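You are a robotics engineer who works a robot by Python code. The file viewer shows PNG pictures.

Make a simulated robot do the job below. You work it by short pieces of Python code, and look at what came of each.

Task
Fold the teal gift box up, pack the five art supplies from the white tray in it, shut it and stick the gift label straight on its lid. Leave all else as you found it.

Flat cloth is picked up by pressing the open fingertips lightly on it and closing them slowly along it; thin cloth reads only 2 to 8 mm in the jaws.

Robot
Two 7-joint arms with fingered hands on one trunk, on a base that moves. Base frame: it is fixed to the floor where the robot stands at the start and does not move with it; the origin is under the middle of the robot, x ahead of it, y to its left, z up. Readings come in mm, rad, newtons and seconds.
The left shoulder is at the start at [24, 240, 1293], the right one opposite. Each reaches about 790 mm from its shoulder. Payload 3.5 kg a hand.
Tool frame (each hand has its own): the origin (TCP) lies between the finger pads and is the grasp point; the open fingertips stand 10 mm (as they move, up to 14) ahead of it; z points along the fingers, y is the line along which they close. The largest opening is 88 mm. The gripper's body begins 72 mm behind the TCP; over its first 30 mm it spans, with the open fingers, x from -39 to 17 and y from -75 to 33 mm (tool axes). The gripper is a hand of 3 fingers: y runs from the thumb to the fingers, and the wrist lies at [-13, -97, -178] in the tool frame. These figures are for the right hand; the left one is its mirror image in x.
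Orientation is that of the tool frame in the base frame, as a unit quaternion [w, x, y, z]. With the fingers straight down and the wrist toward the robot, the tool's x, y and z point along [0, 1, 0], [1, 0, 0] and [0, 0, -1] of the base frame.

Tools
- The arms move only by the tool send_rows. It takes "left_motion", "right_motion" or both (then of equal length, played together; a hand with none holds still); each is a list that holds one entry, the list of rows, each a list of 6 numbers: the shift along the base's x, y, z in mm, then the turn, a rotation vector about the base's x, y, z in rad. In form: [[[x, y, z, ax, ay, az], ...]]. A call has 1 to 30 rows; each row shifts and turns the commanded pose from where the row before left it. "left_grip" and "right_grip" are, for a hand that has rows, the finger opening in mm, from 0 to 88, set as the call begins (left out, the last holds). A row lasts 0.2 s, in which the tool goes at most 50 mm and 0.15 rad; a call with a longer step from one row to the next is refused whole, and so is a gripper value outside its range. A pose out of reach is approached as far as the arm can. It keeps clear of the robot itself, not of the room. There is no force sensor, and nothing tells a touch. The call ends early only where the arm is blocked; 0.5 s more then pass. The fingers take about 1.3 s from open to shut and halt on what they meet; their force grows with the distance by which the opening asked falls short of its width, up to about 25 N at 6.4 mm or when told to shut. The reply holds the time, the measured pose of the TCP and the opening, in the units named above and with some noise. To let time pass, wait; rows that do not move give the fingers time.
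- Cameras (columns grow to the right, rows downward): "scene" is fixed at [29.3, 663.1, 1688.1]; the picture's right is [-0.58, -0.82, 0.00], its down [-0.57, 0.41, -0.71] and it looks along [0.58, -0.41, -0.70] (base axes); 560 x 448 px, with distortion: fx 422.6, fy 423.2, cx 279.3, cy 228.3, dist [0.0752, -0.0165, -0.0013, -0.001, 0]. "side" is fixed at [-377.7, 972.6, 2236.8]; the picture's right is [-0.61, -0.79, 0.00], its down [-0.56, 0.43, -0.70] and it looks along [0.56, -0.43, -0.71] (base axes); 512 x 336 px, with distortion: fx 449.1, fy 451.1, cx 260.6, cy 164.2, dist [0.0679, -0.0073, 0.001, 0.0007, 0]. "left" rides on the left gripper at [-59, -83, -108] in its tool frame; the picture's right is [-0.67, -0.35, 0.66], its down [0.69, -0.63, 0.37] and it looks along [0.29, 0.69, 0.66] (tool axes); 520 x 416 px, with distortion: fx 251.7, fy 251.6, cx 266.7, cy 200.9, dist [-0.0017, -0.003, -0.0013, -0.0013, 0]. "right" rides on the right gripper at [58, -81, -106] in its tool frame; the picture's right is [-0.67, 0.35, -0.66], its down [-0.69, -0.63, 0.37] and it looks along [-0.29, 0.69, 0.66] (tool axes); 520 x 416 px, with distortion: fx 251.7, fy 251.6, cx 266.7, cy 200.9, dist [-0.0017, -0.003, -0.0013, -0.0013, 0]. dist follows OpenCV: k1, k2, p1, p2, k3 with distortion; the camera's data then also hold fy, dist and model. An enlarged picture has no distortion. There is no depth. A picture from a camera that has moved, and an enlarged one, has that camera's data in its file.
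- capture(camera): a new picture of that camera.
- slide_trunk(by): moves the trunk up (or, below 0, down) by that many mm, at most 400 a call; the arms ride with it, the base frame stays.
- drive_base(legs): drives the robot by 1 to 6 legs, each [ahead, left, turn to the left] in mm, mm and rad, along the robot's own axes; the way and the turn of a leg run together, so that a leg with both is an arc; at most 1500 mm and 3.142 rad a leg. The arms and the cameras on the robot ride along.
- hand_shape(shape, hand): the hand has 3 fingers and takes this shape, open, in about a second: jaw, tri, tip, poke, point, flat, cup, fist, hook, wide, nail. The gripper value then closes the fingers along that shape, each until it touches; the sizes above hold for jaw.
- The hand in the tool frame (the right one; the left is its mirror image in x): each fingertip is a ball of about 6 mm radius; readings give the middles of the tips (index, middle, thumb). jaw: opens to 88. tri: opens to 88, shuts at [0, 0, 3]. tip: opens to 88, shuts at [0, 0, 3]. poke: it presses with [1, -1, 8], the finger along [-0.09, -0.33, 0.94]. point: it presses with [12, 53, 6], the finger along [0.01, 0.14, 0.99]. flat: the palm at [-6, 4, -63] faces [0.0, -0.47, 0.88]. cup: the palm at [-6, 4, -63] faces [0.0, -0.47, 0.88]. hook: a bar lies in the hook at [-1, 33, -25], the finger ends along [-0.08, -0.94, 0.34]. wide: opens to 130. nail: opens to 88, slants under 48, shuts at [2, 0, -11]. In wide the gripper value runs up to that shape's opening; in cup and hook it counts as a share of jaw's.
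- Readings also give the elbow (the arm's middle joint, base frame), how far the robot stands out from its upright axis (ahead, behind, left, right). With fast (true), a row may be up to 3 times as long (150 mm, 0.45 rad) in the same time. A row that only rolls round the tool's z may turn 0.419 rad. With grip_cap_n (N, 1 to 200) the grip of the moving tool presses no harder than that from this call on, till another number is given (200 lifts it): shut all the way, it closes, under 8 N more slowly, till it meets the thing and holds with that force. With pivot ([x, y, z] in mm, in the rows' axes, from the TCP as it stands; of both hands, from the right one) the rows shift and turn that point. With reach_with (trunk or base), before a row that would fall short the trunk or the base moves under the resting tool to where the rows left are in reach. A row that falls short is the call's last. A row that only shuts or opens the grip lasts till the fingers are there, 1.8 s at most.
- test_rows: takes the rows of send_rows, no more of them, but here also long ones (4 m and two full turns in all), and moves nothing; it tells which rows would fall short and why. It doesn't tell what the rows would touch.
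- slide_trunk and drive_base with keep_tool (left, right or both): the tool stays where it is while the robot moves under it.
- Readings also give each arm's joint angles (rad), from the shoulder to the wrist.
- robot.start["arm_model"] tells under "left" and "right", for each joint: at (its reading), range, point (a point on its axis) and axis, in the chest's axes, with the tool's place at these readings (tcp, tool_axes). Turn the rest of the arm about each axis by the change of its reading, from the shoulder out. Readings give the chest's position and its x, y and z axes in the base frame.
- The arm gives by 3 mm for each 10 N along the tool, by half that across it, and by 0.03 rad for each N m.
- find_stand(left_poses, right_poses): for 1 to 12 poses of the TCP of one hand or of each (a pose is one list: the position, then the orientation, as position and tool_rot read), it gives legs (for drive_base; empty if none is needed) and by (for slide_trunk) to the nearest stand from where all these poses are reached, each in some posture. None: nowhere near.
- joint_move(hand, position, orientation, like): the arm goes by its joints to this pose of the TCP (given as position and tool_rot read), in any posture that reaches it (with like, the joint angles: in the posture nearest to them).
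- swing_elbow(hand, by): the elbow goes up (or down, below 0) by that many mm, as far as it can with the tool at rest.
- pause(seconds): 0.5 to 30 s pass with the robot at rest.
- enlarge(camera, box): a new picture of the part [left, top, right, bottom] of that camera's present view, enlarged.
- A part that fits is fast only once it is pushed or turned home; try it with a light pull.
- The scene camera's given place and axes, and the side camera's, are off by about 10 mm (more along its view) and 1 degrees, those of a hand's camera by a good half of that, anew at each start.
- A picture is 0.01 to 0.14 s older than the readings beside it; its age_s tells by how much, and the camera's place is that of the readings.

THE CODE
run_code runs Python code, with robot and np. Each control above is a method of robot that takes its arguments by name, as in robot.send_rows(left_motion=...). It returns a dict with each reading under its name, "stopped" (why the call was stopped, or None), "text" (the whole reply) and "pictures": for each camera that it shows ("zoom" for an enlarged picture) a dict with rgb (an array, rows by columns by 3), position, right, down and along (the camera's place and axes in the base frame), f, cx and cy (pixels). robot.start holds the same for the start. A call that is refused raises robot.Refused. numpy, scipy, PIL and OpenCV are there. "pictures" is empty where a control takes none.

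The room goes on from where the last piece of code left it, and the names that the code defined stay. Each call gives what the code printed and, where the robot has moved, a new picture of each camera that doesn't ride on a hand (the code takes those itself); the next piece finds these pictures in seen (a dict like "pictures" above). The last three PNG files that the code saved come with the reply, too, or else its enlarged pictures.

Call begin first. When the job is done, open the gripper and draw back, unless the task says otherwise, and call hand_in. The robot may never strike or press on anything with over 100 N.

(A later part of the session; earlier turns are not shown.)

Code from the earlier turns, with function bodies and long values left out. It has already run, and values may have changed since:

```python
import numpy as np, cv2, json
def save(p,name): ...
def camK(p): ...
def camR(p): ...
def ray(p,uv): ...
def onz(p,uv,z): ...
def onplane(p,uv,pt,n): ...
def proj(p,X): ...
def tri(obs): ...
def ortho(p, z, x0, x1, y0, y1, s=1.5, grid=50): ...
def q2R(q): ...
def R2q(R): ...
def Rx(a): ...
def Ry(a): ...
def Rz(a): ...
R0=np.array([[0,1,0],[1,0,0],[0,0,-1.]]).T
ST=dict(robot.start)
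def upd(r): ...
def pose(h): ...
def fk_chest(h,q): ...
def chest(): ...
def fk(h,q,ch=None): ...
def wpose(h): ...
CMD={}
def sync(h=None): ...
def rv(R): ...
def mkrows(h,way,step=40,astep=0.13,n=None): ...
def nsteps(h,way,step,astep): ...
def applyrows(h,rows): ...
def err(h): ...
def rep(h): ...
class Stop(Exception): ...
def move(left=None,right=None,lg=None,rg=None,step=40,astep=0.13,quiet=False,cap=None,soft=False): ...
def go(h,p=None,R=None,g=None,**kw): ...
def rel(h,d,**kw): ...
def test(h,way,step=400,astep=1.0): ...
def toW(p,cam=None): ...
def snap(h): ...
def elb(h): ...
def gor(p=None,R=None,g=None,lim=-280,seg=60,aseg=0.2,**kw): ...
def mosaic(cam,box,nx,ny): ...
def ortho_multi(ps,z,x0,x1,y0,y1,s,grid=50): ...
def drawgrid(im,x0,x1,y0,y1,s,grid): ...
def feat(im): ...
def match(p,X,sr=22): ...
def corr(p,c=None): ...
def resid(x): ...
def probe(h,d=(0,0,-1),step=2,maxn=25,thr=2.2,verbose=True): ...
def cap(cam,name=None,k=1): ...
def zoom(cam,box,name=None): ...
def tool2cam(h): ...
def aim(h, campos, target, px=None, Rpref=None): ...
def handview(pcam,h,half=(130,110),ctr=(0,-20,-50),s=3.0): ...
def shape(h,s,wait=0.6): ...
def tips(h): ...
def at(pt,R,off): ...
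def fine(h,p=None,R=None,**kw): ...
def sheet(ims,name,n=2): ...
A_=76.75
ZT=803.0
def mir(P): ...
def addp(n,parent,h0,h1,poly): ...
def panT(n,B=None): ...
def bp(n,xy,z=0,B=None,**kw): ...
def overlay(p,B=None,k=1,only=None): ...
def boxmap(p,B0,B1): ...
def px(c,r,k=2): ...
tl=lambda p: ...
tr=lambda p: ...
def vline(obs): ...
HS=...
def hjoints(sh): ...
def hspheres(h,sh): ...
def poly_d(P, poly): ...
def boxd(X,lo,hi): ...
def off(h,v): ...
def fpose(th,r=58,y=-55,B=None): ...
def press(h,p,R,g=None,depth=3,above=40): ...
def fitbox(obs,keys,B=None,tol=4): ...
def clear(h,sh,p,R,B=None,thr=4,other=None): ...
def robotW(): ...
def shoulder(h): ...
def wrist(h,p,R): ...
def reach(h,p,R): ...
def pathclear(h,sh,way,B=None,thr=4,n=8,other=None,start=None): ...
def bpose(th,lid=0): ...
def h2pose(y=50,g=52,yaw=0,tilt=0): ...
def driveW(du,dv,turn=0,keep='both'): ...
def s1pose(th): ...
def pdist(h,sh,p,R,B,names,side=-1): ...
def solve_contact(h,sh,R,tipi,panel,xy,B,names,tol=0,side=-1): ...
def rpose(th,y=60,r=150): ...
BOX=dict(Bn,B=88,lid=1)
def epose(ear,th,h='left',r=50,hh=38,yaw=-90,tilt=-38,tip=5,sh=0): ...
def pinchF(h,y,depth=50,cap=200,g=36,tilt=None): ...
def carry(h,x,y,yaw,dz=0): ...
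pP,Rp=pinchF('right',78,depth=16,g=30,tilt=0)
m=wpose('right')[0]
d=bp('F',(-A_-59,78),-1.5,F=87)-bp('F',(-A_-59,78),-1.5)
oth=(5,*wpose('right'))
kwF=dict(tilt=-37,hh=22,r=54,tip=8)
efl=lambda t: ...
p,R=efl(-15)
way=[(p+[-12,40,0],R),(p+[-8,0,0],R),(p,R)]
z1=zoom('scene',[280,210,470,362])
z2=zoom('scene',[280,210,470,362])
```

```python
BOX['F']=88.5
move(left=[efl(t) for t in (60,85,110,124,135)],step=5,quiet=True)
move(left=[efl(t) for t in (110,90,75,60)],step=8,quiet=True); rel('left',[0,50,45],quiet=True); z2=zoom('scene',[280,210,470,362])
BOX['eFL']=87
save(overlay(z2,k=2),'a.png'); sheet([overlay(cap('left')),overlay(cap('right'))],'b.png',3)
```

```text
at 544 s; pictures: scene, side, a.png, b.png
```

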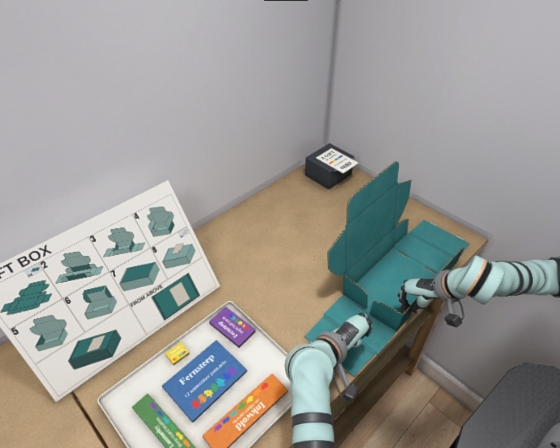

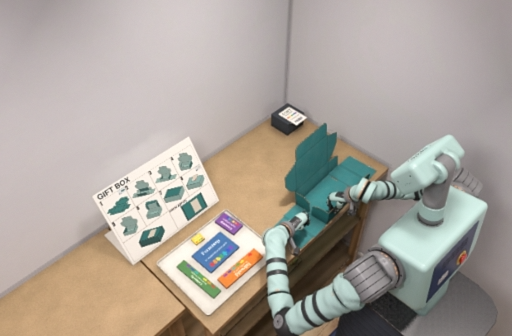

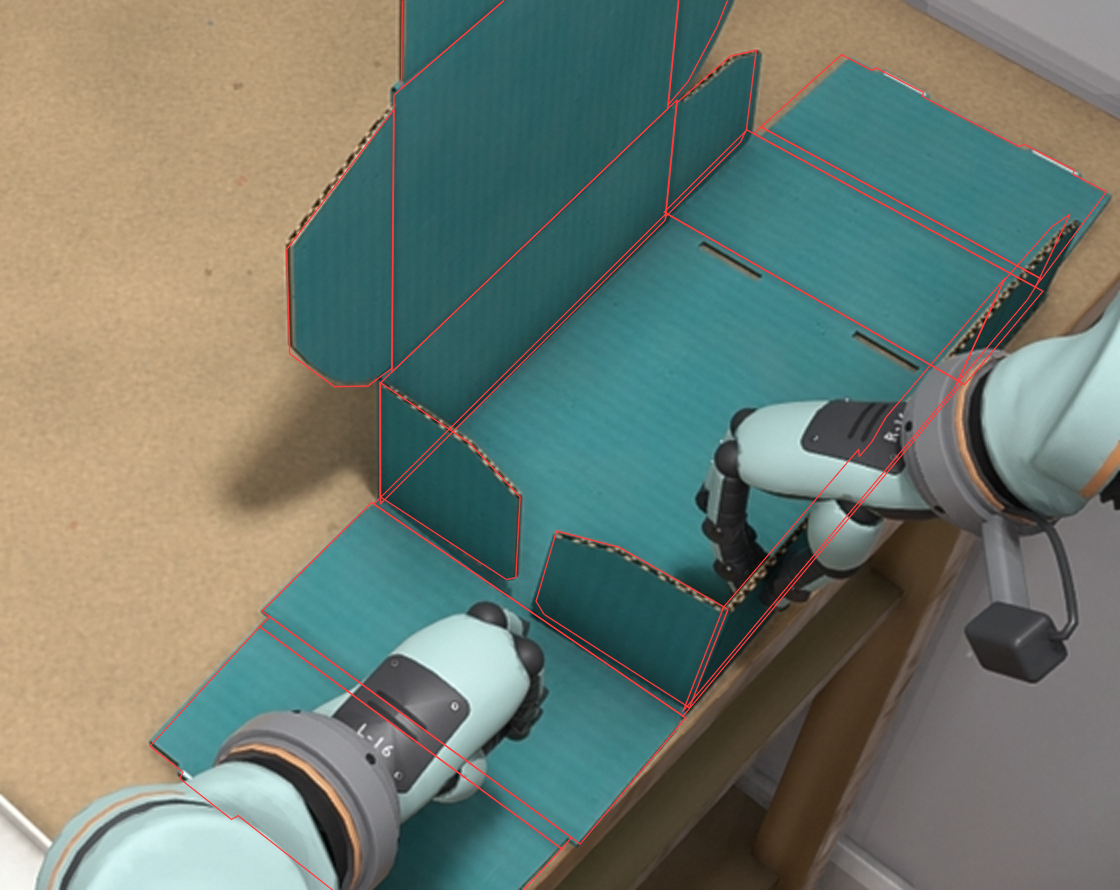

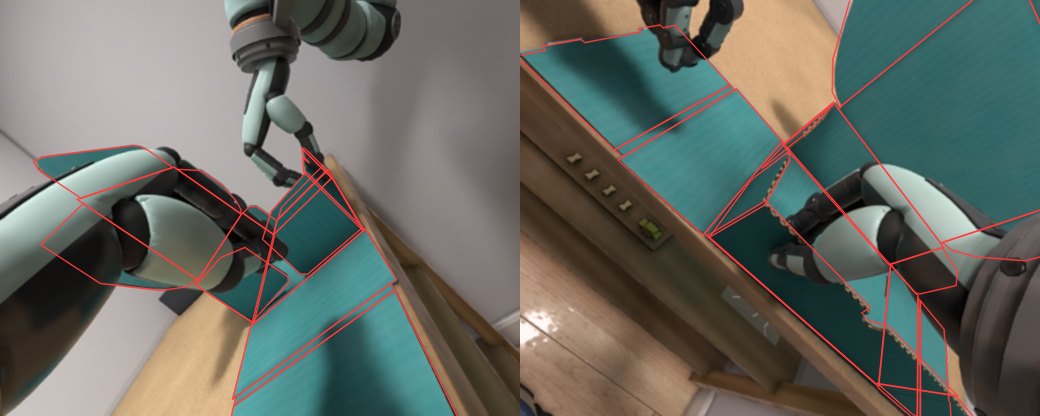

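```python
go('left',[360,260,900],Rz(-87)@Ry(-25)@R0,step=25)
shape('left','flat')
rel('right',[1.5,0,2.5],quiet=True); go('right',g=30,quiet=True); rel('right',[0,0,42],step=12,quiet=True)
upd(robot.swing_elbow(hand='right',by=-40)); BOX['F']=90
pP,Rp=pinchF('right',-8,depth=42,g=30,tilt=0); rep('right')
def rollB(o,phi,sd='L',B=None):
    return dict(BOX if B is None else B,**{'o'+sd:o,'s'+sd:min(phi,90),'i'+sd:max(phi-90,0)})
def r1pose(o,phi,x=-28,s=58):
    pitch=np.interp(o+phi,[0,40,90,150,200],[-17,-15,-10,5,22])
    R=Rz(BOX['yaw']-90)@Ry(pitch)@R0; B=rollB(o,phi)
    return solve_contact('left','flat',R,8,'iL',(x,197+s),B,['iL']),R,B
oth=(5,*wpose('right'))
for o,ph_ in((10,0),(20,0),(40,0),(65,0),(90,0),(90,30),(90,60),(90,90),(90,110),(90,125)):
    p,R,B=r1pose(o,ph_); print(o,ph_,p,reach('left',p,R),pdist('left','flat',p,R,B,['iL']),{k:v for k,v in clear('left','flat',p,R,B,other=oth).items() if 'iL' not in k},{k:v for k,v in clear('right',*oth,B,thr=10).items() if 'iL' in k})
z2=zoom('scene',[280,210,470,362]); save(overlay(z2,k=2),'a.png')
```

```text
left: p=[358.32 262.17 902.1 ] err=[-1.68  2.17  2.1 ] rot=[-0.09 -0.2  -0.2 ] w=0.0 elbow=[131.12 593.9  994.6 ] q=[0.459, 0.967, -0.405, 1.925, 2.203, -1.182, -0.679]
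right: p=[337.3  -54.03 899.1 ] err=[-1.39  0.81  0.6 ] rot=[-0.16  0.01  0.08] w=29.5 elbow=[  87.56 -244.31  902.8 ] q=[0.422, 0.51, -0.361, 2.374, 1.133, -2.276, 1.459]
pinch [[5.0, 2.9, 1.5], [-9.2, 4.3, 3.1], [-0.4, -6.7, 1.4]] (array([ 2.19, -0.87, -1.9 ]), array([ 0.15, -0.33, -0.49]))
right: p=[340.88 -55.71 832.6 ] err=[ 2.19 -0.87 -1.9 ] rot=[ 0.15 -0.33 -0.49] w=0.2 elbow=[  50.   -257.09  898.6 ] q=[0.305, 0.553, -0.461, 2.264, 0.824, -1.895, 1.276]
10 0 [359.79 290.66 769.62] 436 {'iL': (0.0, 'md2', [-28.0, 275.0])} {'ixTip-table': 1.6, 'palm-tray': 9.9} {}
20 0 [360.03 286.21 797.81] 420 {'iL': (-0.0, 'md2', [-28.0, 271.0])} {} {}
40 0 [361.27 263.28 847.09] 395 {'iL': (0.0, 'mdTip', [-28.0, 255.0])} {} {}
65 0 [363.67 219.01 890.01] 379 {'iL': (-0.0, 'mdTip', [-28.0, 255.0])} {} {}
90 0 [366.74 162.27 909.89] 384 {'iL': (-0.0, 'mdTip', [-28.0, 255.0])} {} {}
90 30 [368.36 132.4  916.27] 397 {'iL': (-0.0, 'mdTip', [-28.0, 255.0])} {} {}
90 60 [369.69 107.92 907.01] 418 {'iL': (0.0, 'mdTip', [-28.0, 255.0])} {} {}
90 90 [370.36  95.6  891.74] 443 {'iL': (0.0, 'mdTip', [-28.0, 255.0])} {} {}
90 110 [370.39  94.98 881.99] 457 {'iL': (0.0, 'mdTip', [-28.0, 255.0])} {} {}
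90 125 [370.16  99.14 869.21] 457 {'iL': (0.0, 'ixTip', [-47.0, 245.0])} {} {}
at 559 s; pictures: scene, side, a.png
```

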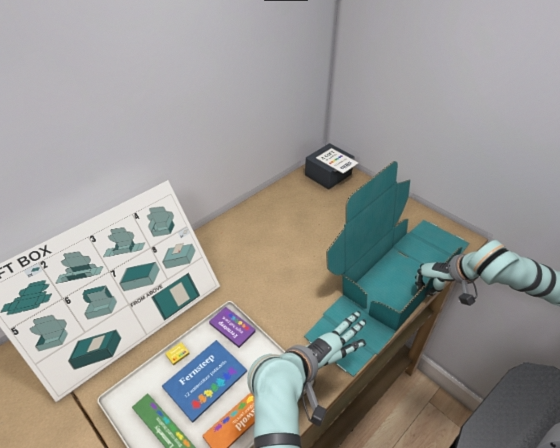

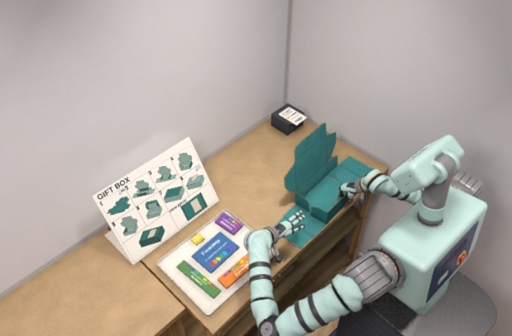

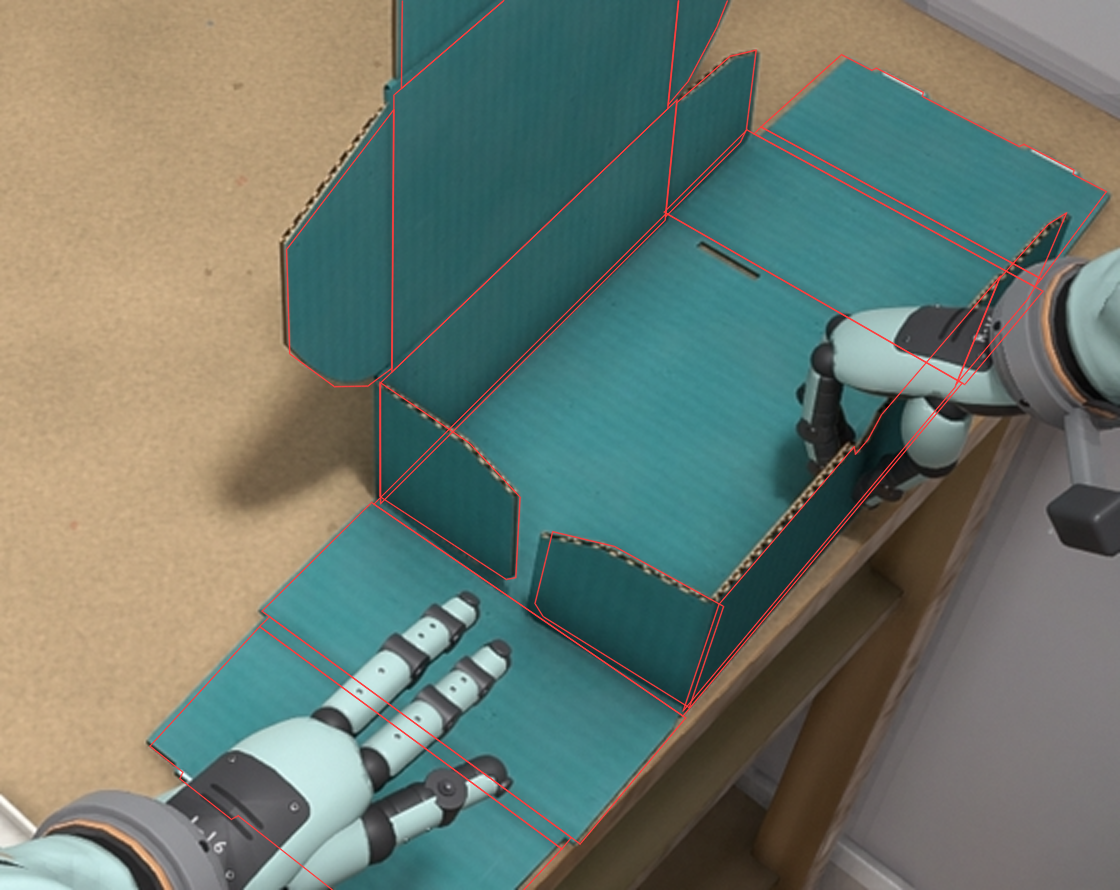

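```python
def tiltB(a):
    # box tilted about its back crease, front up by a degrees
    c=bp('base',(A_+1.5,0),-3); B=dict(BOX,pitch=a); d=c-bp('base',(A_+1.5,0),-3,B=B)
    B.update(x=BOX['x']+d[0],y=BOX['y']+d[1],z=ZT+d[2]); return B
Bt=tiltB(17)
pIn,Rin,_=r1pose(10,0,x=-36,s=52); pIn[2]=at([0,0,810.5],Rin,off('left',HS['flat'][8]))[2]
dy=Rz(BOX['yaw'])@np.array([0,1.,0])
way=[(pIn+dy*38+[0,0,60],Rin),(pIn+dy*38+[0,0,10],Rin),(pIn+dy*22+[0,0,4],Rin),(pIn,Rin)]
print(pathclear('left','flat',way[:2]),pathclear('left','flat',way[2:],Bt,start=way[1]))
move(left=way[:2],step=20); upd(robot.pause(seconds=0.5)); print(tips('left'))
P0,R0p=CMD['right']
pt=bp('F',(-A_-33,-8),-1.5,B=Bt)-bp('F',(-A_-33,-8),-1.5)
gor(P0+pt,Ry(10)@R0p,step=6,astep=0.04)
z2=zoom('scene',[280,200,500,376]); save(overlay(z2,Bt,k=2),'a.png'); sheet([overlay(cap('left'),Bt),overlay(cap('right'),Bt)],'b.png',3)
```

```text
{} {'ixTip-table': 2.0, 'md2-iL': 3.1}
left: p=[350.18 324.52 780.7 ] err=[0.12 2.03 0.65] rot=[-0.16 -0.18  0.22] w=0.0 elbow=[ 96.14 591.64 966.  ] q=[0.314, 0.918, -0.438, 1.714, 2.126, -1.23, -0.941]
[[344.86 251.76 823.69]
 [364.05 243.92 822.14]
 [318.3  287.95 832.28]]
right: p=[357.28 -53.15 876.9 ] err=[ 1.76  0.78 -1.41] rot=[ 0.14 -0.26 -0.38] w=0.1 elbow=[ 111.92 -233.08  915.7 ] q=[0.513, 0.492, -0.354, 2.18, 1.302, -2.344, 1.499]
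at 564 s; pictures: scene, side, a.png, b.png
```

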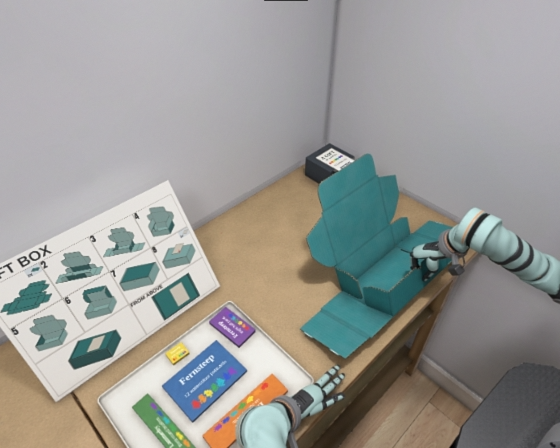

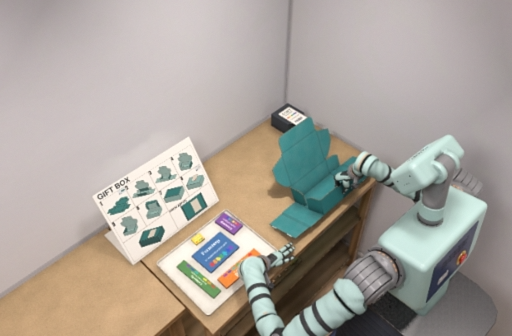

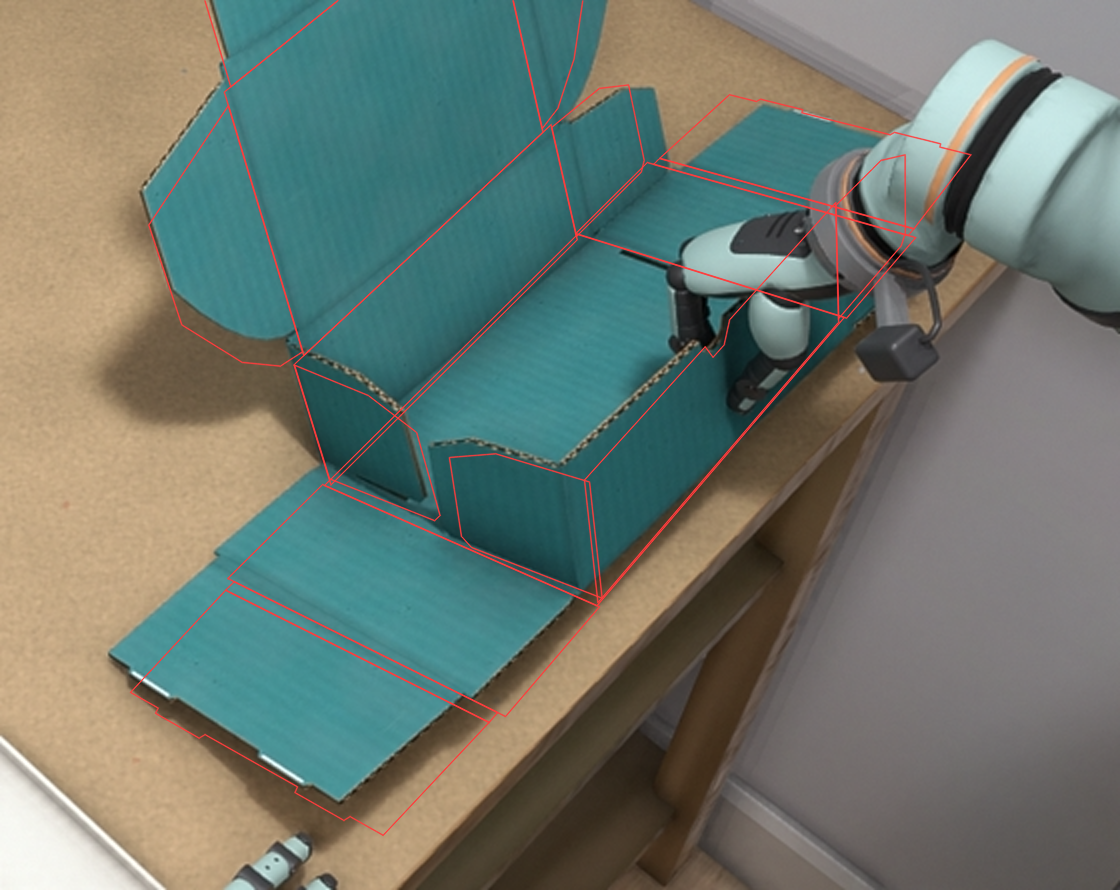

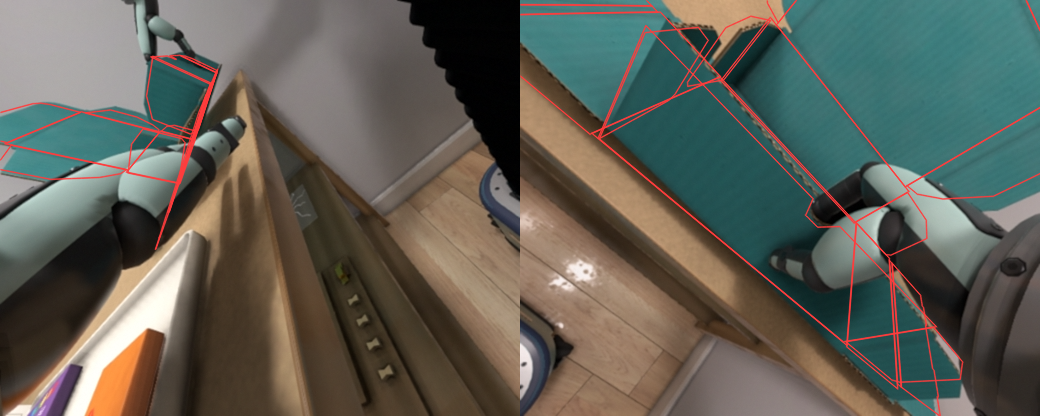

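```python
Bkeep=dict(BOX)
fitbox([(z2,'iL',(71,270),px(109,655)),(z2,'iL',(-71,270),px(340,799)),(z2,'iR',(71,-270),px(765,104)),(z2,'dL',(271,170.3),px(142,190)),(z2,'eBR',(134,-184.7),px(652,88)),(z2,'F',(-151.7,112.5),px(560,464)),(z2,'oL',(78,190.5),px(215,552))],['x','y','z','yaw','pitch','B'],B=Bt,tol=6)
Bt=dict(Bkeep,**{k:BOX[k] for k in('x','y','z','yaw','pitch','B')})
c=bp('base',(A_+1.5,0),-3,B=Bt); BOX=dict(Bkeep,yaw=Bt['yaw'],B=Bt['B']); d=c-bp('base',(A_+1.5,0),-3); BOX['x']+=d[0];BOX['y']+=d[1]; print(BOX,d)
pIn,Rin,_=r1pose(10,0,x=-36,s=52); pIn[2]=at([0,0,810.5],Rin,off('left',HS['flat'][8]))[2]
dy=Rz(BOX['yaw'])@np.array([0,1.,0])
way=[(pIn+dy*38+[0,0,10],Rin),(pIn+dy*22+[0,0,4],Rin),(pIn,Rin)]
print(pathclear('left','flat',way,Bt))
move(left=way,step=10); print(tips('left'))
pd_=bp('F',(-A_-33,-8),-1.5); print(pd_,P0)
gor([pd_[0],P0[1],P0[2]+6],Rz(-3)@R0p,step=6,astep=0.04)
z2=zoom('scene',[280,200,500,376]); save(overlay(z2,k=2),'a.png'); sheet([overlay(cap('left')),overlay(cap('right'))],'b.png',3)
```

```text
{'x': 421.4, 'y': -46.4, 'z': 825.0, 'yaw': -1.1, 'pitch': 18.2, 'B': 82.9} resid [ 0.1 -0.6 -0.4  0.8 -0.8  0.1 -0.8  1.4  1.2 -0.2  0.4 -0.8  0.3 -1. ]
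{'x': np.float64(416.54920238424154), 'y': np.float64(-46.30685992759259), 'yaw': -1.1, 'F': 90, 'B': 82.9, 'lid': 0.2, 'eBL': 86.6, 'eFL': 87} [ 1.65 -3.61 -2.29]
{'ix1-tray': 3.0, 'thMeta-tray': 2.7, 'ixTip-table': 2.0, 'md2-iL': 3.4}
left: p=[379.56 283.72 769.9 ] err=[ 1.66 -0.94 -0.15] rot=[-0.11 -0.12  0.  ] w=0.0 elbow=[139.66 557.01 957.5 ] q=[0.475, 0.799, -0.531, 1.56, 2.114, -1.297, -0.946]
[[368.39 212.02 812.93]
 [386.91 202.73 811.35]
 [344.7  250.14 821.57]]
[339.66 -52.83 834.5 ] [338.69 -54.84 834.5 ]
right: p=[341.52 -55.51 839.7 ] err=[ 1.86 -0.67 -0.8 ] rot=[-0.   -0.   -0.18] w=0.1 elbow=[  55.15 -249.5   895.5 ] q=[0.323, 0.534, -0.461, 2.274, 0.841, -1.979, 1.356]
at 568 s; pictures: scene, side, a.png, b.png
```

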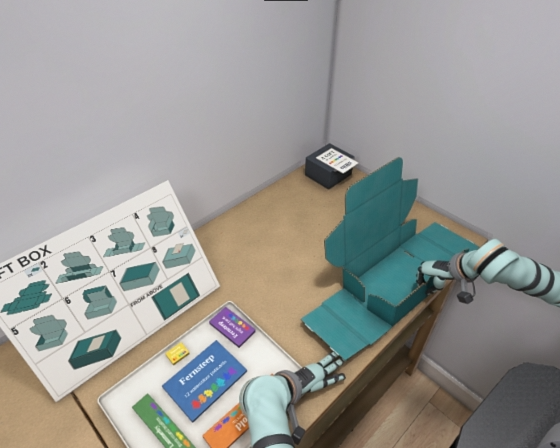

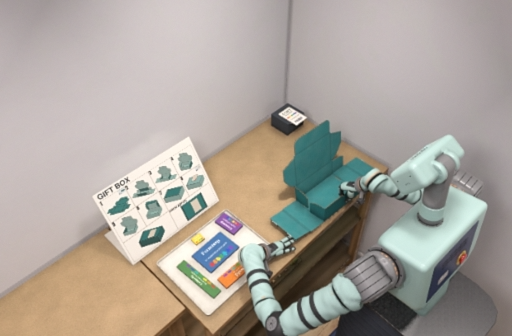

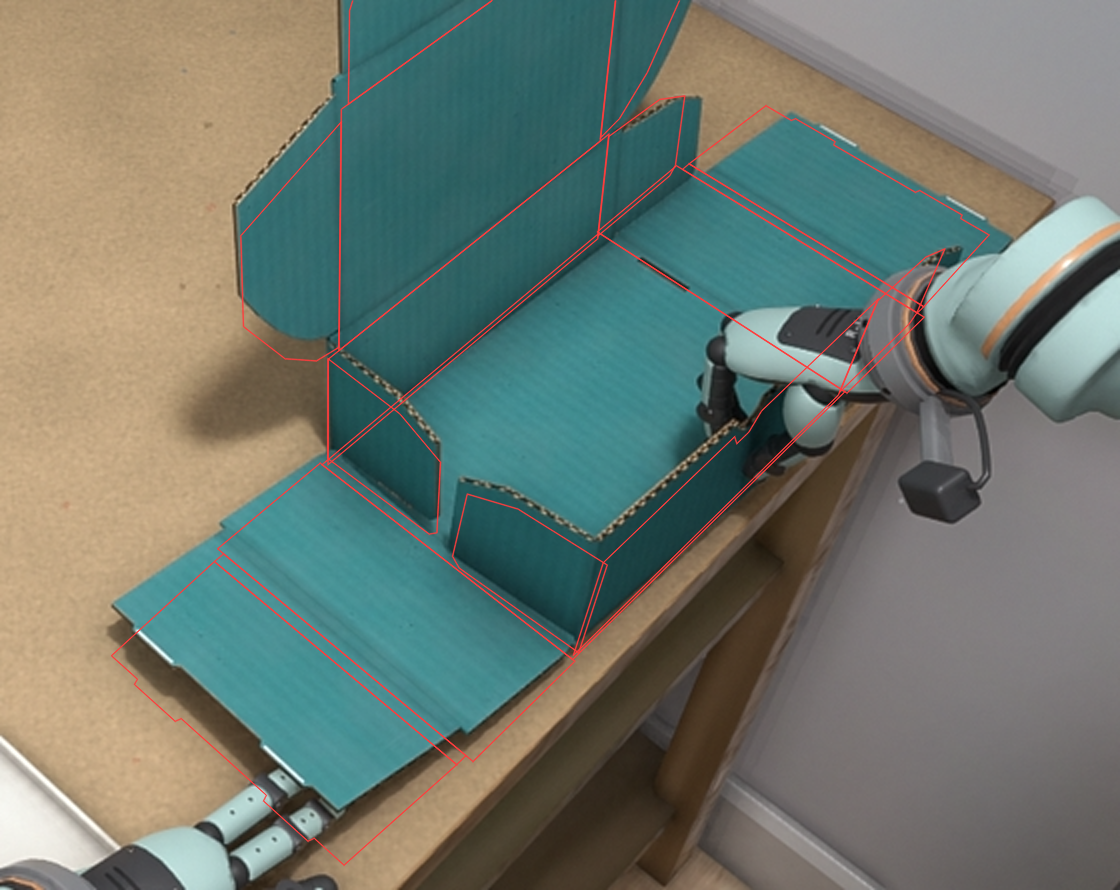

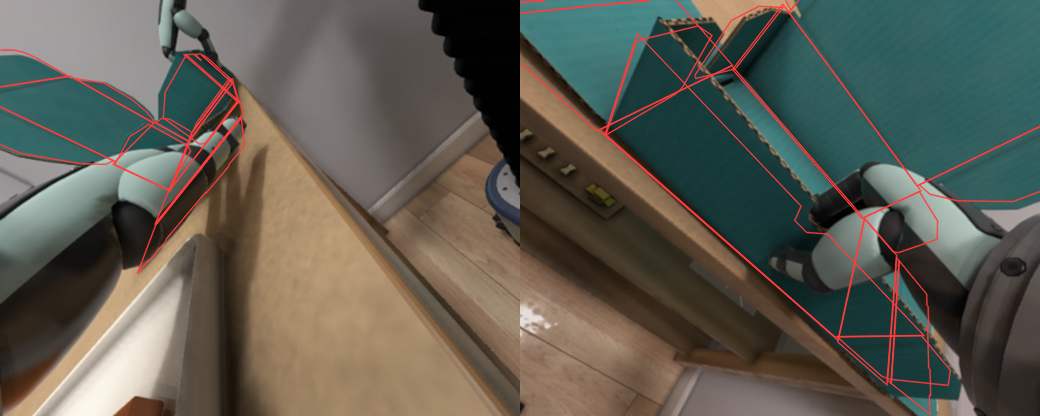

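```python
gor([pd_[0]+12,P0[1],P0[2]+38],Rz(1.5)@Ry(8)@R0p,step=6,astep=0.04)
rel('left',[0,-14,0],step=5)
gor([pd_[0]-1,P0[1],P0[2]+8],Rz(1.5)@R0p,step=6,astep=0.04)
gor([pd_[0]-1,P0[1],P0[2]-4],Rz(1.5)@R0p,step=3)
z2=zoom('scene',[280,200,500,376]); save(overlay(z2,dict(BOX,oL=10),k=2),'a.png'); sheet([overlay(cap('left')),overlay(cap('right'))],'b.png',3)
```

```text
right: p=[352.71 -57.08 873.2 ] err=[ 1.05 -2.24  0.7 ] rot=[ 0.27 -0.13 -0.02] w=0.1 elbow=[  98.98 -243.79  910.3 ] q=[0.473, 0.517, -0.36, 2.213, 1.239, -2.255, 1.421]
left: p=[378.61 270.1  769.2 ] err=[ 0.72 -0.56 -0.85] rot=[-0.11 -0.12  0.  ] w=0.0 elbow=[144.15 549.62 953.2 ] q=[0.489, 0.78, -0.548, 1.576, 2.079, -1.276, -0.916]
right: p=[341.83 -55.46 841.8 ] err=[ 3.17 -0.62 -0.7 ] rot=[ 0.16 -0.01 -0.04] w=0.1 elbow=[  54.53 -252.74  899.  ] q=[0.318, 0.546, -0.436, 2.274, 0.873, -1.923, 1.251]
right: p=[341.04 -54.72 830.9 ] err=[2.38 0.11 0.4 ] rot=[ 0.16 -0.17 -0.04] w=0.1 elbow=[  47.21 -252.29  895.9 ] q=[0.3, 0.553, -0.452, 2.257, 0.831, -1.868, 1.229]
at 574 s; pictures: scene, side, a.png, b.png
```

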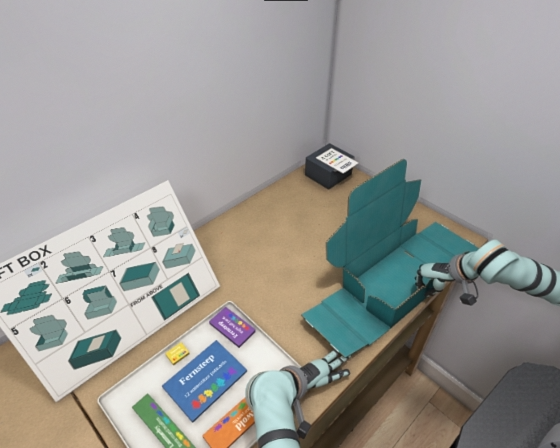

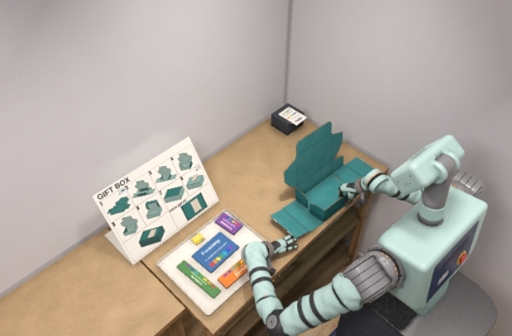

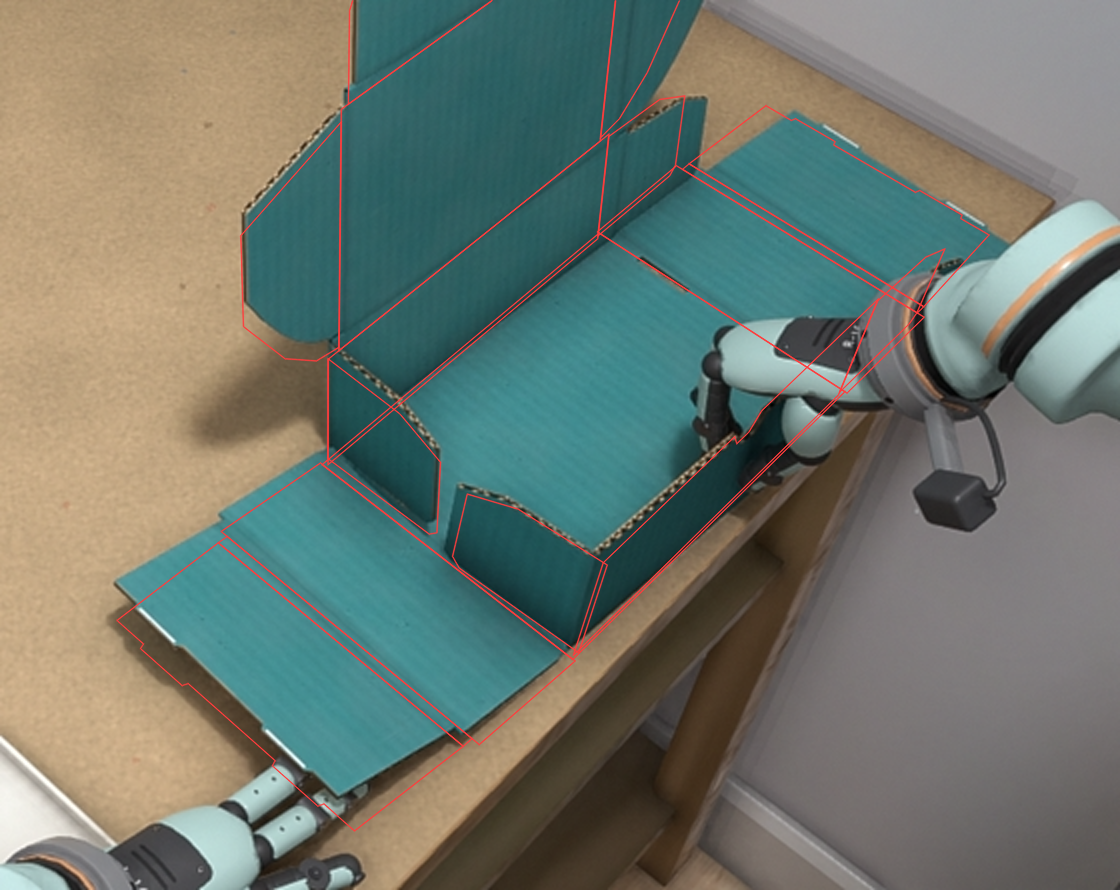

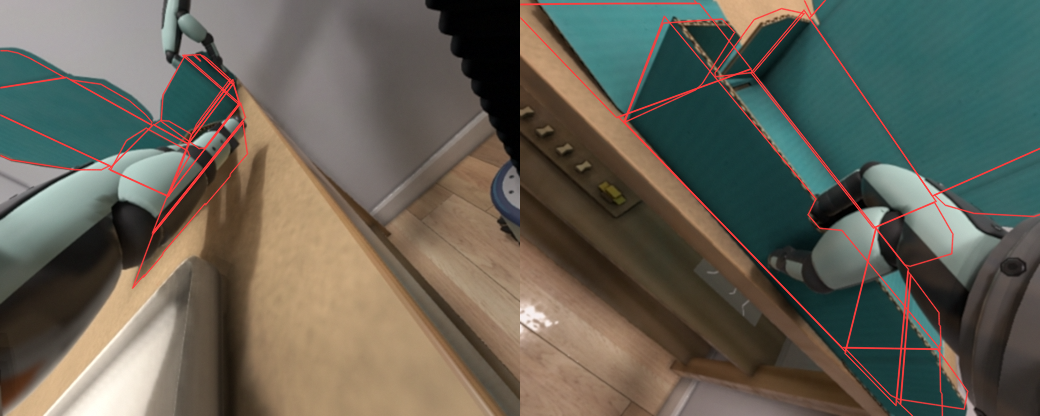

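```python
fitbox([(z2,'iL',(71,270),px(114,583)),(z2,'iL',(-71,270),px(338,794)),(z2,'iR',(71,-270),px(795,111)),(z2,'oL',(78,190.5),px(218,515)),(z2,'oL',(-78,190.5),px(467,733)),(z2,'F',(-151.7,112.5),px(597,551)),(z2,'dL',(271,170.3),px(244,213)),(z2,'eBR',(134,-184.7),px(706,98)),(z2,'base',(40.5,-108.7),px(663,273))],['x','y','yaw','oL','B'],B=dict(BOX,oL=10),tol=6)
print(tips('left'),bp('iL',(-36,250)))
BOX['oL']=0
rel('right',[0,0,-2])
move(left=[r1pose(o,0,x=-36,s=54)[:2] for o in (16,25,40)],step=5)
z1=zoom('scene',[280,200,500,376])
save(overlay(z1,rollB(40,0),k=2),'a.png'); sheet([overlay(cap('left'),rollB(40,0)),overlay(cap('right'),rollB(40,0))],'b.png',3); rep('right')
```

```text
{'x': 415.6, 'y': -50.8, 'yaw': -3.8, 'oL': 12.3, 'B': 82.8} resid [-0.3  0.7  0.1  3.2 -0.8 -0.   1.9 -4.2  0.2 -3.4 -0.7  1.8 -0.9  1.1  0.9 -0.4 -0.2  0.8]
[[367.41 198.21 811.73]
 [385.72 187.98 810.85]
 [343.72 236.33 820.37]] [396.02 197.64 831.62]
right: p=[340.95 -54.61 830.5 ] err=[2.3  0.23 2.  ] rot=[ 0.16 -0.17 -0.04] w=0.1 elbow=[  47.21 -252.29  895.9 ] q=[0.298, 0.553, -0.452, 2.255, 0.827, -1.864, 1.227]
left: p=[392.53 255.03 843.5 ] err=[ 1.59 -1.84 -1.02] rot=[-0.21 -0.2   0.15] w=0.0 elbow=[174.89 556.39 987.3 ] q=[0.635, 0.859, -0.569, 1.679, 2.142, -1.344, -0.719]
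right: p=[340.66 -54.56 830.5 ] err=[2.   0.28 2.  ] rot=[ 0.16 -0.17 -0.04] w=0.1 elbow=[  47.21 -252.29  895.9 ] q=[0.298, 0.553, -0.452, 2.257, 0.827, -1.866, 1.227]
at 578 s; pictures: scene, side, a.png, b.png
```

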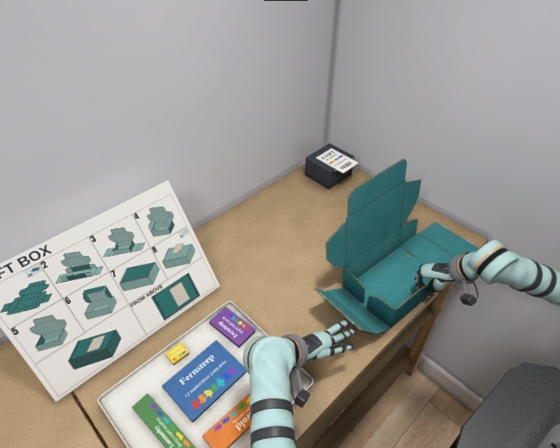

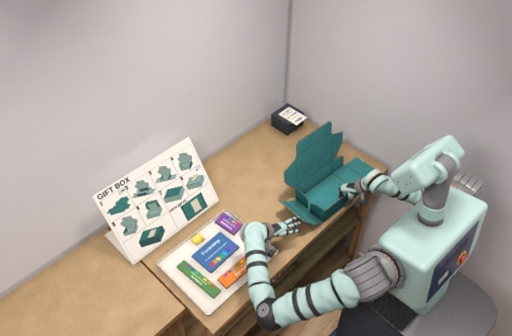

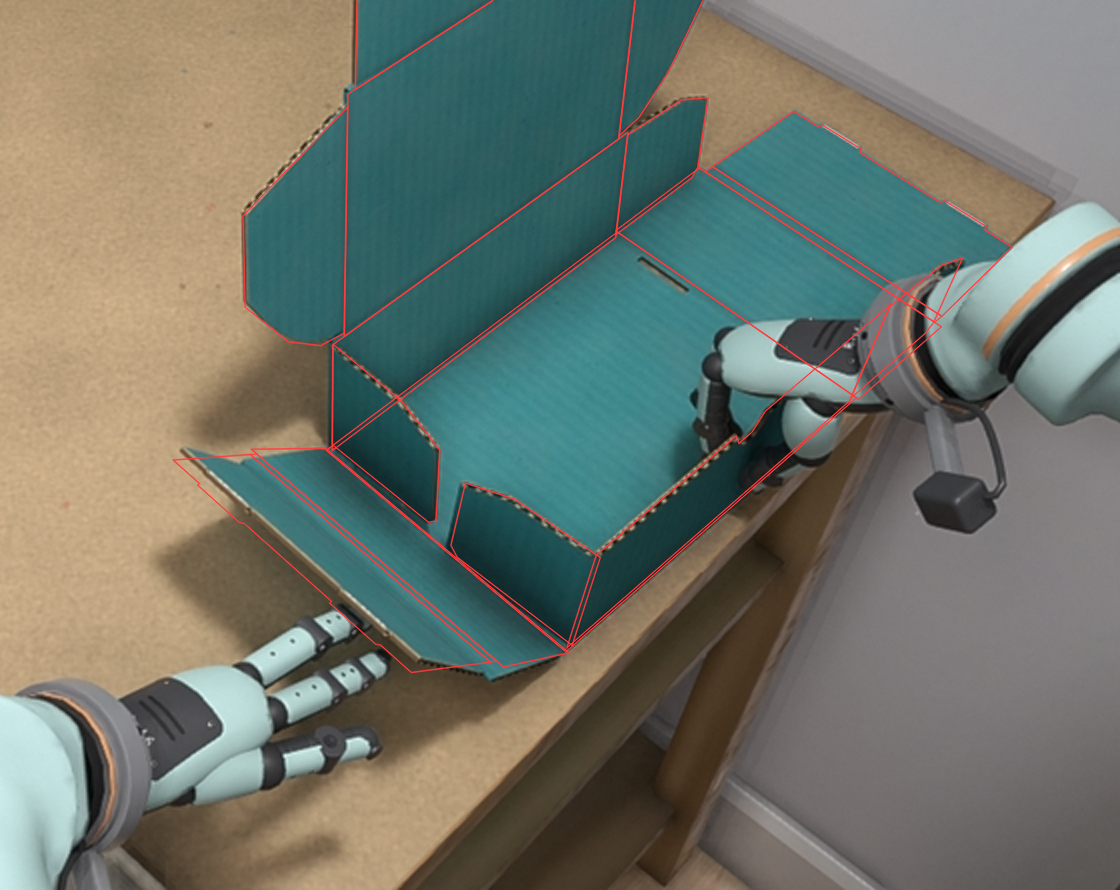

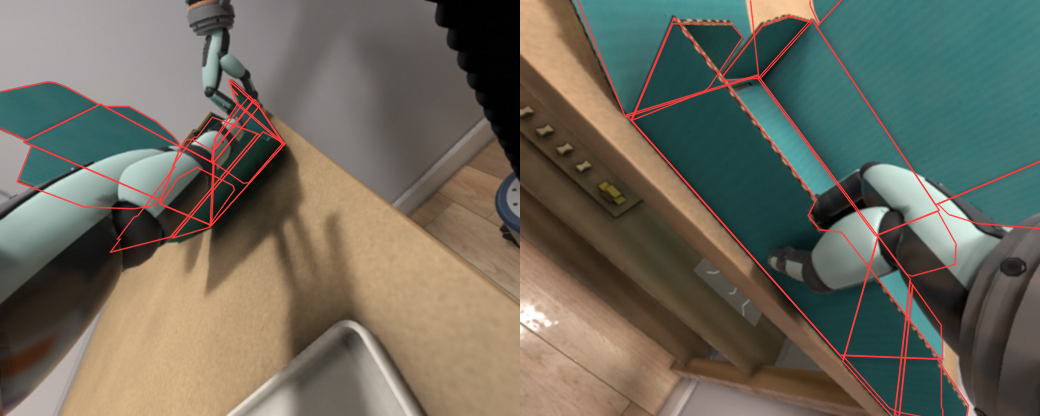

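```python
move(left=[r1pose(o,25,x=-36,s=50)[:2] for o in (35,50,65,78)],step=5)
z1=zoom('scene',[280,200,500,376]); Bx=rollB(78,25)
save(overlay(z1,Bx,k=2),'a.png'); sheet([overlay(cap('left'),Bx),overlay(cap('right'),Bx)],'b.png',3); rep('right')
```

```text
left: p=[385.27 162.53 907.5 ] err=[ 0.55 -0.78  2.18] rot=[ 0.09 -0.04  0.09] w=0.0 elbow=[ 243.07  513.19 1026.1 ] q=[0.941, 0.773, -0.764, 1.808, 1.932, -1.351, -0.239]
right: p=[341.15 -55.96 831.2 ] err=[ 2.49 -1.12  2.7 ] rot=[ 0.16 -0.17 -0.04] w=0.4 elbow=[  47.21 -252.29  895.9 ] q=[0.3, 0.553, -0.452, 2.253, 0.829, -1.864, 1.227]
at 583 s; pictures: scene, side, a.png, b.png
```

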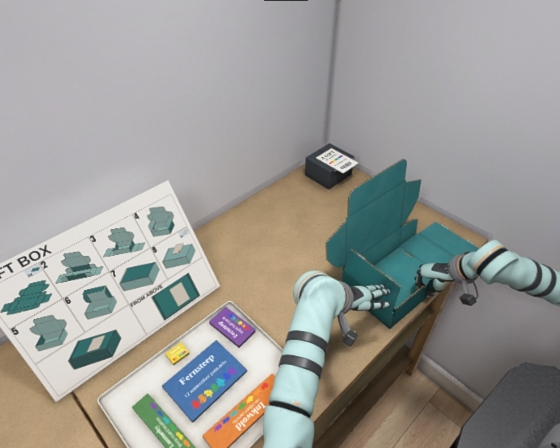

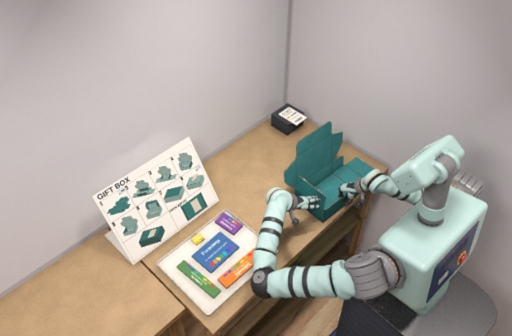

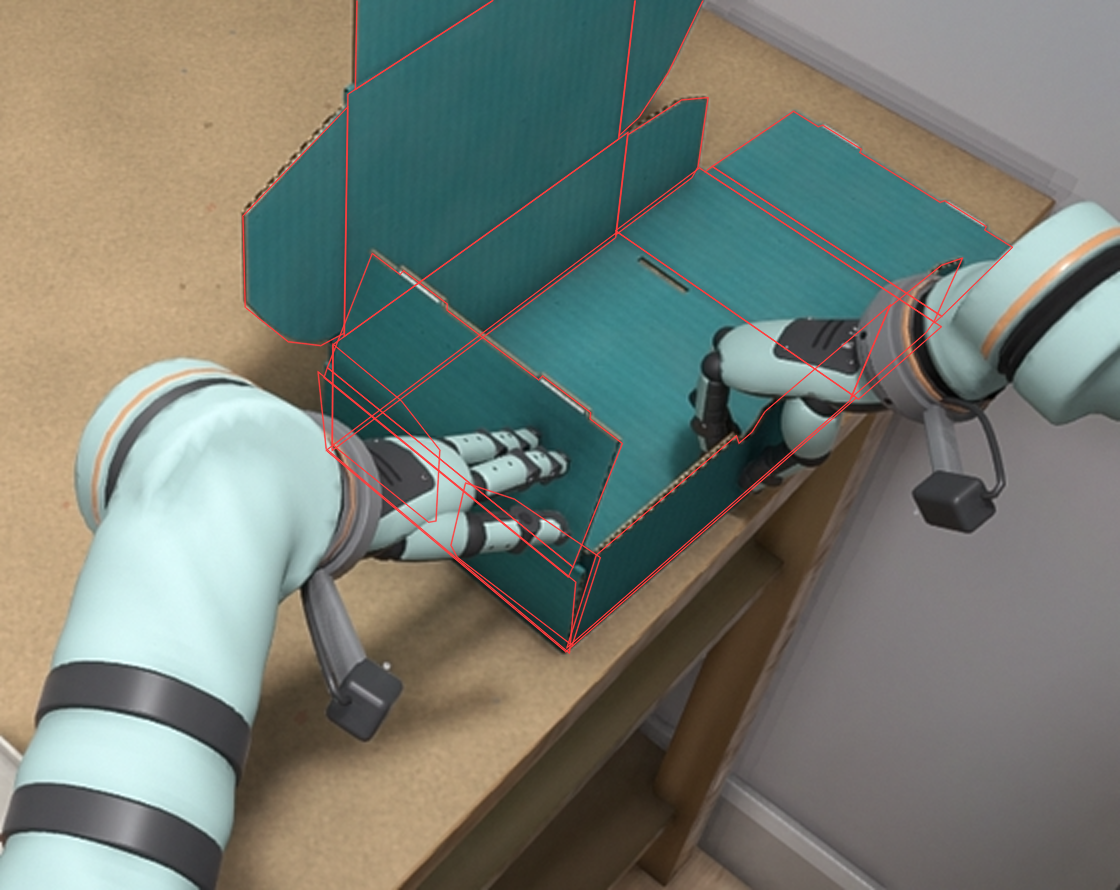

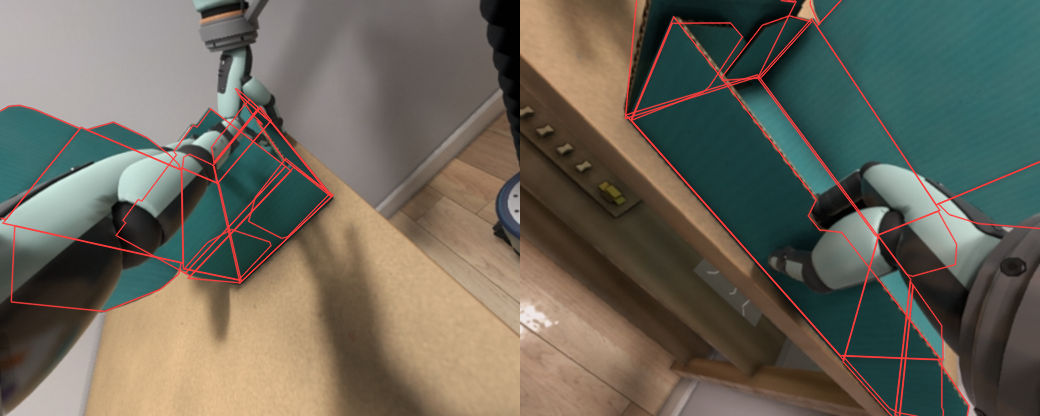

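```python
move(left=[r1pose(o,f,x=-33,s=52)[:2] for o,f in ((90,25),(90,45),(90,65),(90,85),(90,100))],step=5)
z1=zoom('scene',[300,220,460,348]); Bx=rollB(90,100)
save(overlay(z1,Bx,k=2),'a.png'); sheet([overlay(cap('left'),Bx),overlay(cap('right'),Bx)],'b.png',3); rep('right'); print(ST['left_fingertips'])
```

```text
left: p=[385.04  95.24 891.1 ] err=[ 1.71 -1.8   3.21] rot=[-0.57 -0.36  0.19] w=0.0 elbow=[ 301.01  401.45 1072.3 ] q=[1.293, 0.499, -1.084, 1.597, 1.82, -1.613, 0.175]
right: p=[341.13 -56.05 831.  ] err=[ 2.47 -1.22  2.5 ] rot=[ 0.24 -0.09 -0.04] w=0.9 elbow=[  48.26 -257.82  896.3 ] q=[0.298, 0.553, -0.454, 2.251, 0.826, -1.861, 1.225]
[[-9.8, 80.8, -20.7], [9.0, 90.1, -16.4], [-34.6, 46.2, -39.5]]
at 587 s; pictures: scene, side, a.png, b.png
```

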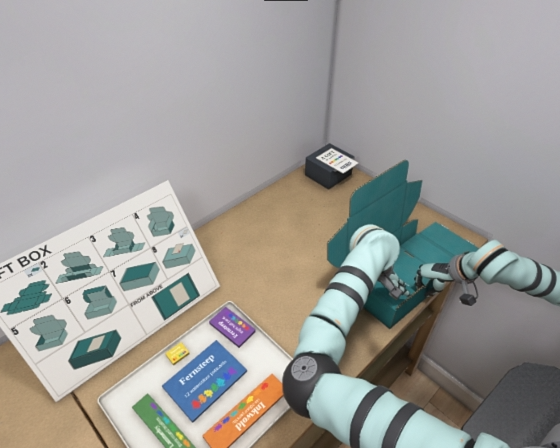

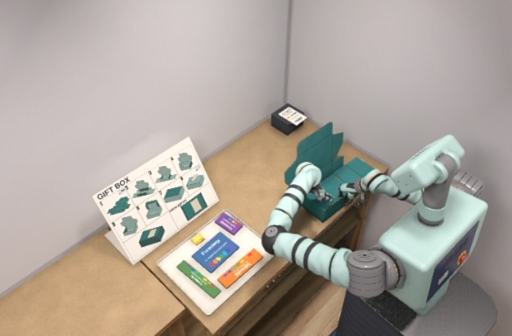

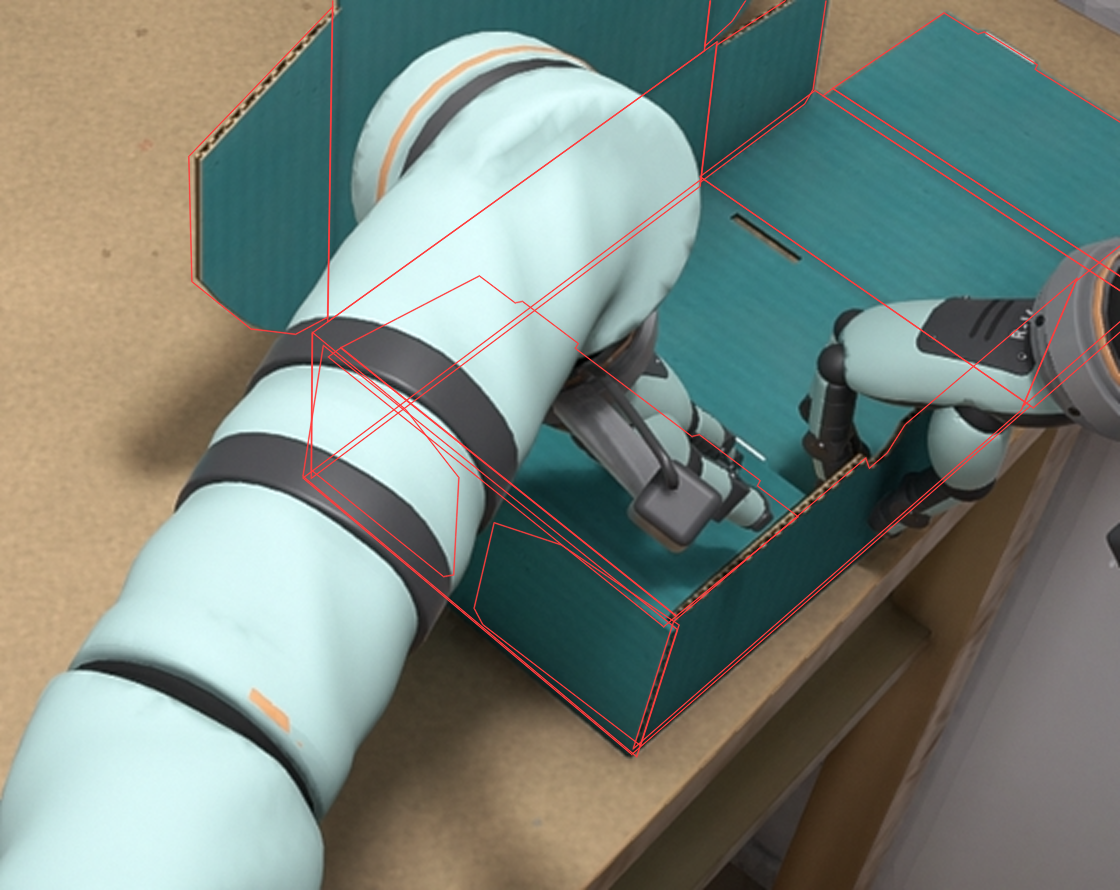

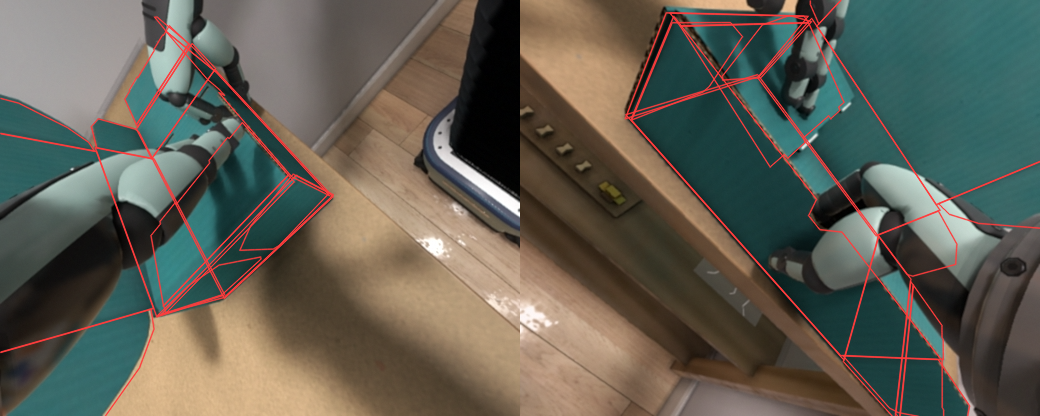

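```python
def r2pose(phi,o=90,s=52):
    pitch=np.interp(phi,[100,120,145,170,185],[18.5,30,45,57,60]); x=np.interp(phi,[100,125],[-33,-4])
    R=Rz(BOX['yaw']-90)@Ry(pitch)@R0; B=rollB(o,phi)
    return solve_contact('left','flat',R,8,'iL',(x,197+s),B,['iL']),R,B
for f in (100,112,125,140,155,170,180):
    p,R,B=r2pose(f); print(f,p,reach('left',p,R),pdist('left','flat',p,R,B,['iL']),{k:v for k,v in clear('left','flat',p,R,B,other=(5,*wpose('right'))).items() if 'iL' not in k})
print(test('left',[r2pose(f)[:2] for f in (112,125,140,155,170,180)]))
```

```text
100 [383.33  97.06 887.73] 453 {'iL': (-0.0, 'mdTip', [-33.0, 249.0])} {}
112 [397.17  95.44 887.44] 477 {'iL': (0.0, 'mdTip', [-19.0, 249.0])} {}
125 [412.24  94.7  887.55] 503 {'iL': (0.0, 'mdTip', [-4.0, 249.0])} {}
140 [412.27  95.21 889.39] 520 {'iL': (0.0, 'ixTip', [-23.0, 239.0])} {}
155 [412.4   97.25 890.66] 535 {'iL': (-0.0, 'ixTip', [-23.0, 239.0])} {}
170 [412.61 100.33 892.64] 548 {'iL': (-0.0, 'ixTip', [-23.0, 239.0])} {}
180 [412.94 105.26 892.03] 550 {'iL': (0.0, 'ix2', [-22.0, 226.0])} {'thTip-sL': 3.7}
every row is in reach
left fingertips at the last pose, as now bent (base frame): [[389.0, 108.0, 833.0], [408.0, 108.0, 823.0], [365.0, 107.0, 872.0]]
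at 587 s; pictures: scene, side
```

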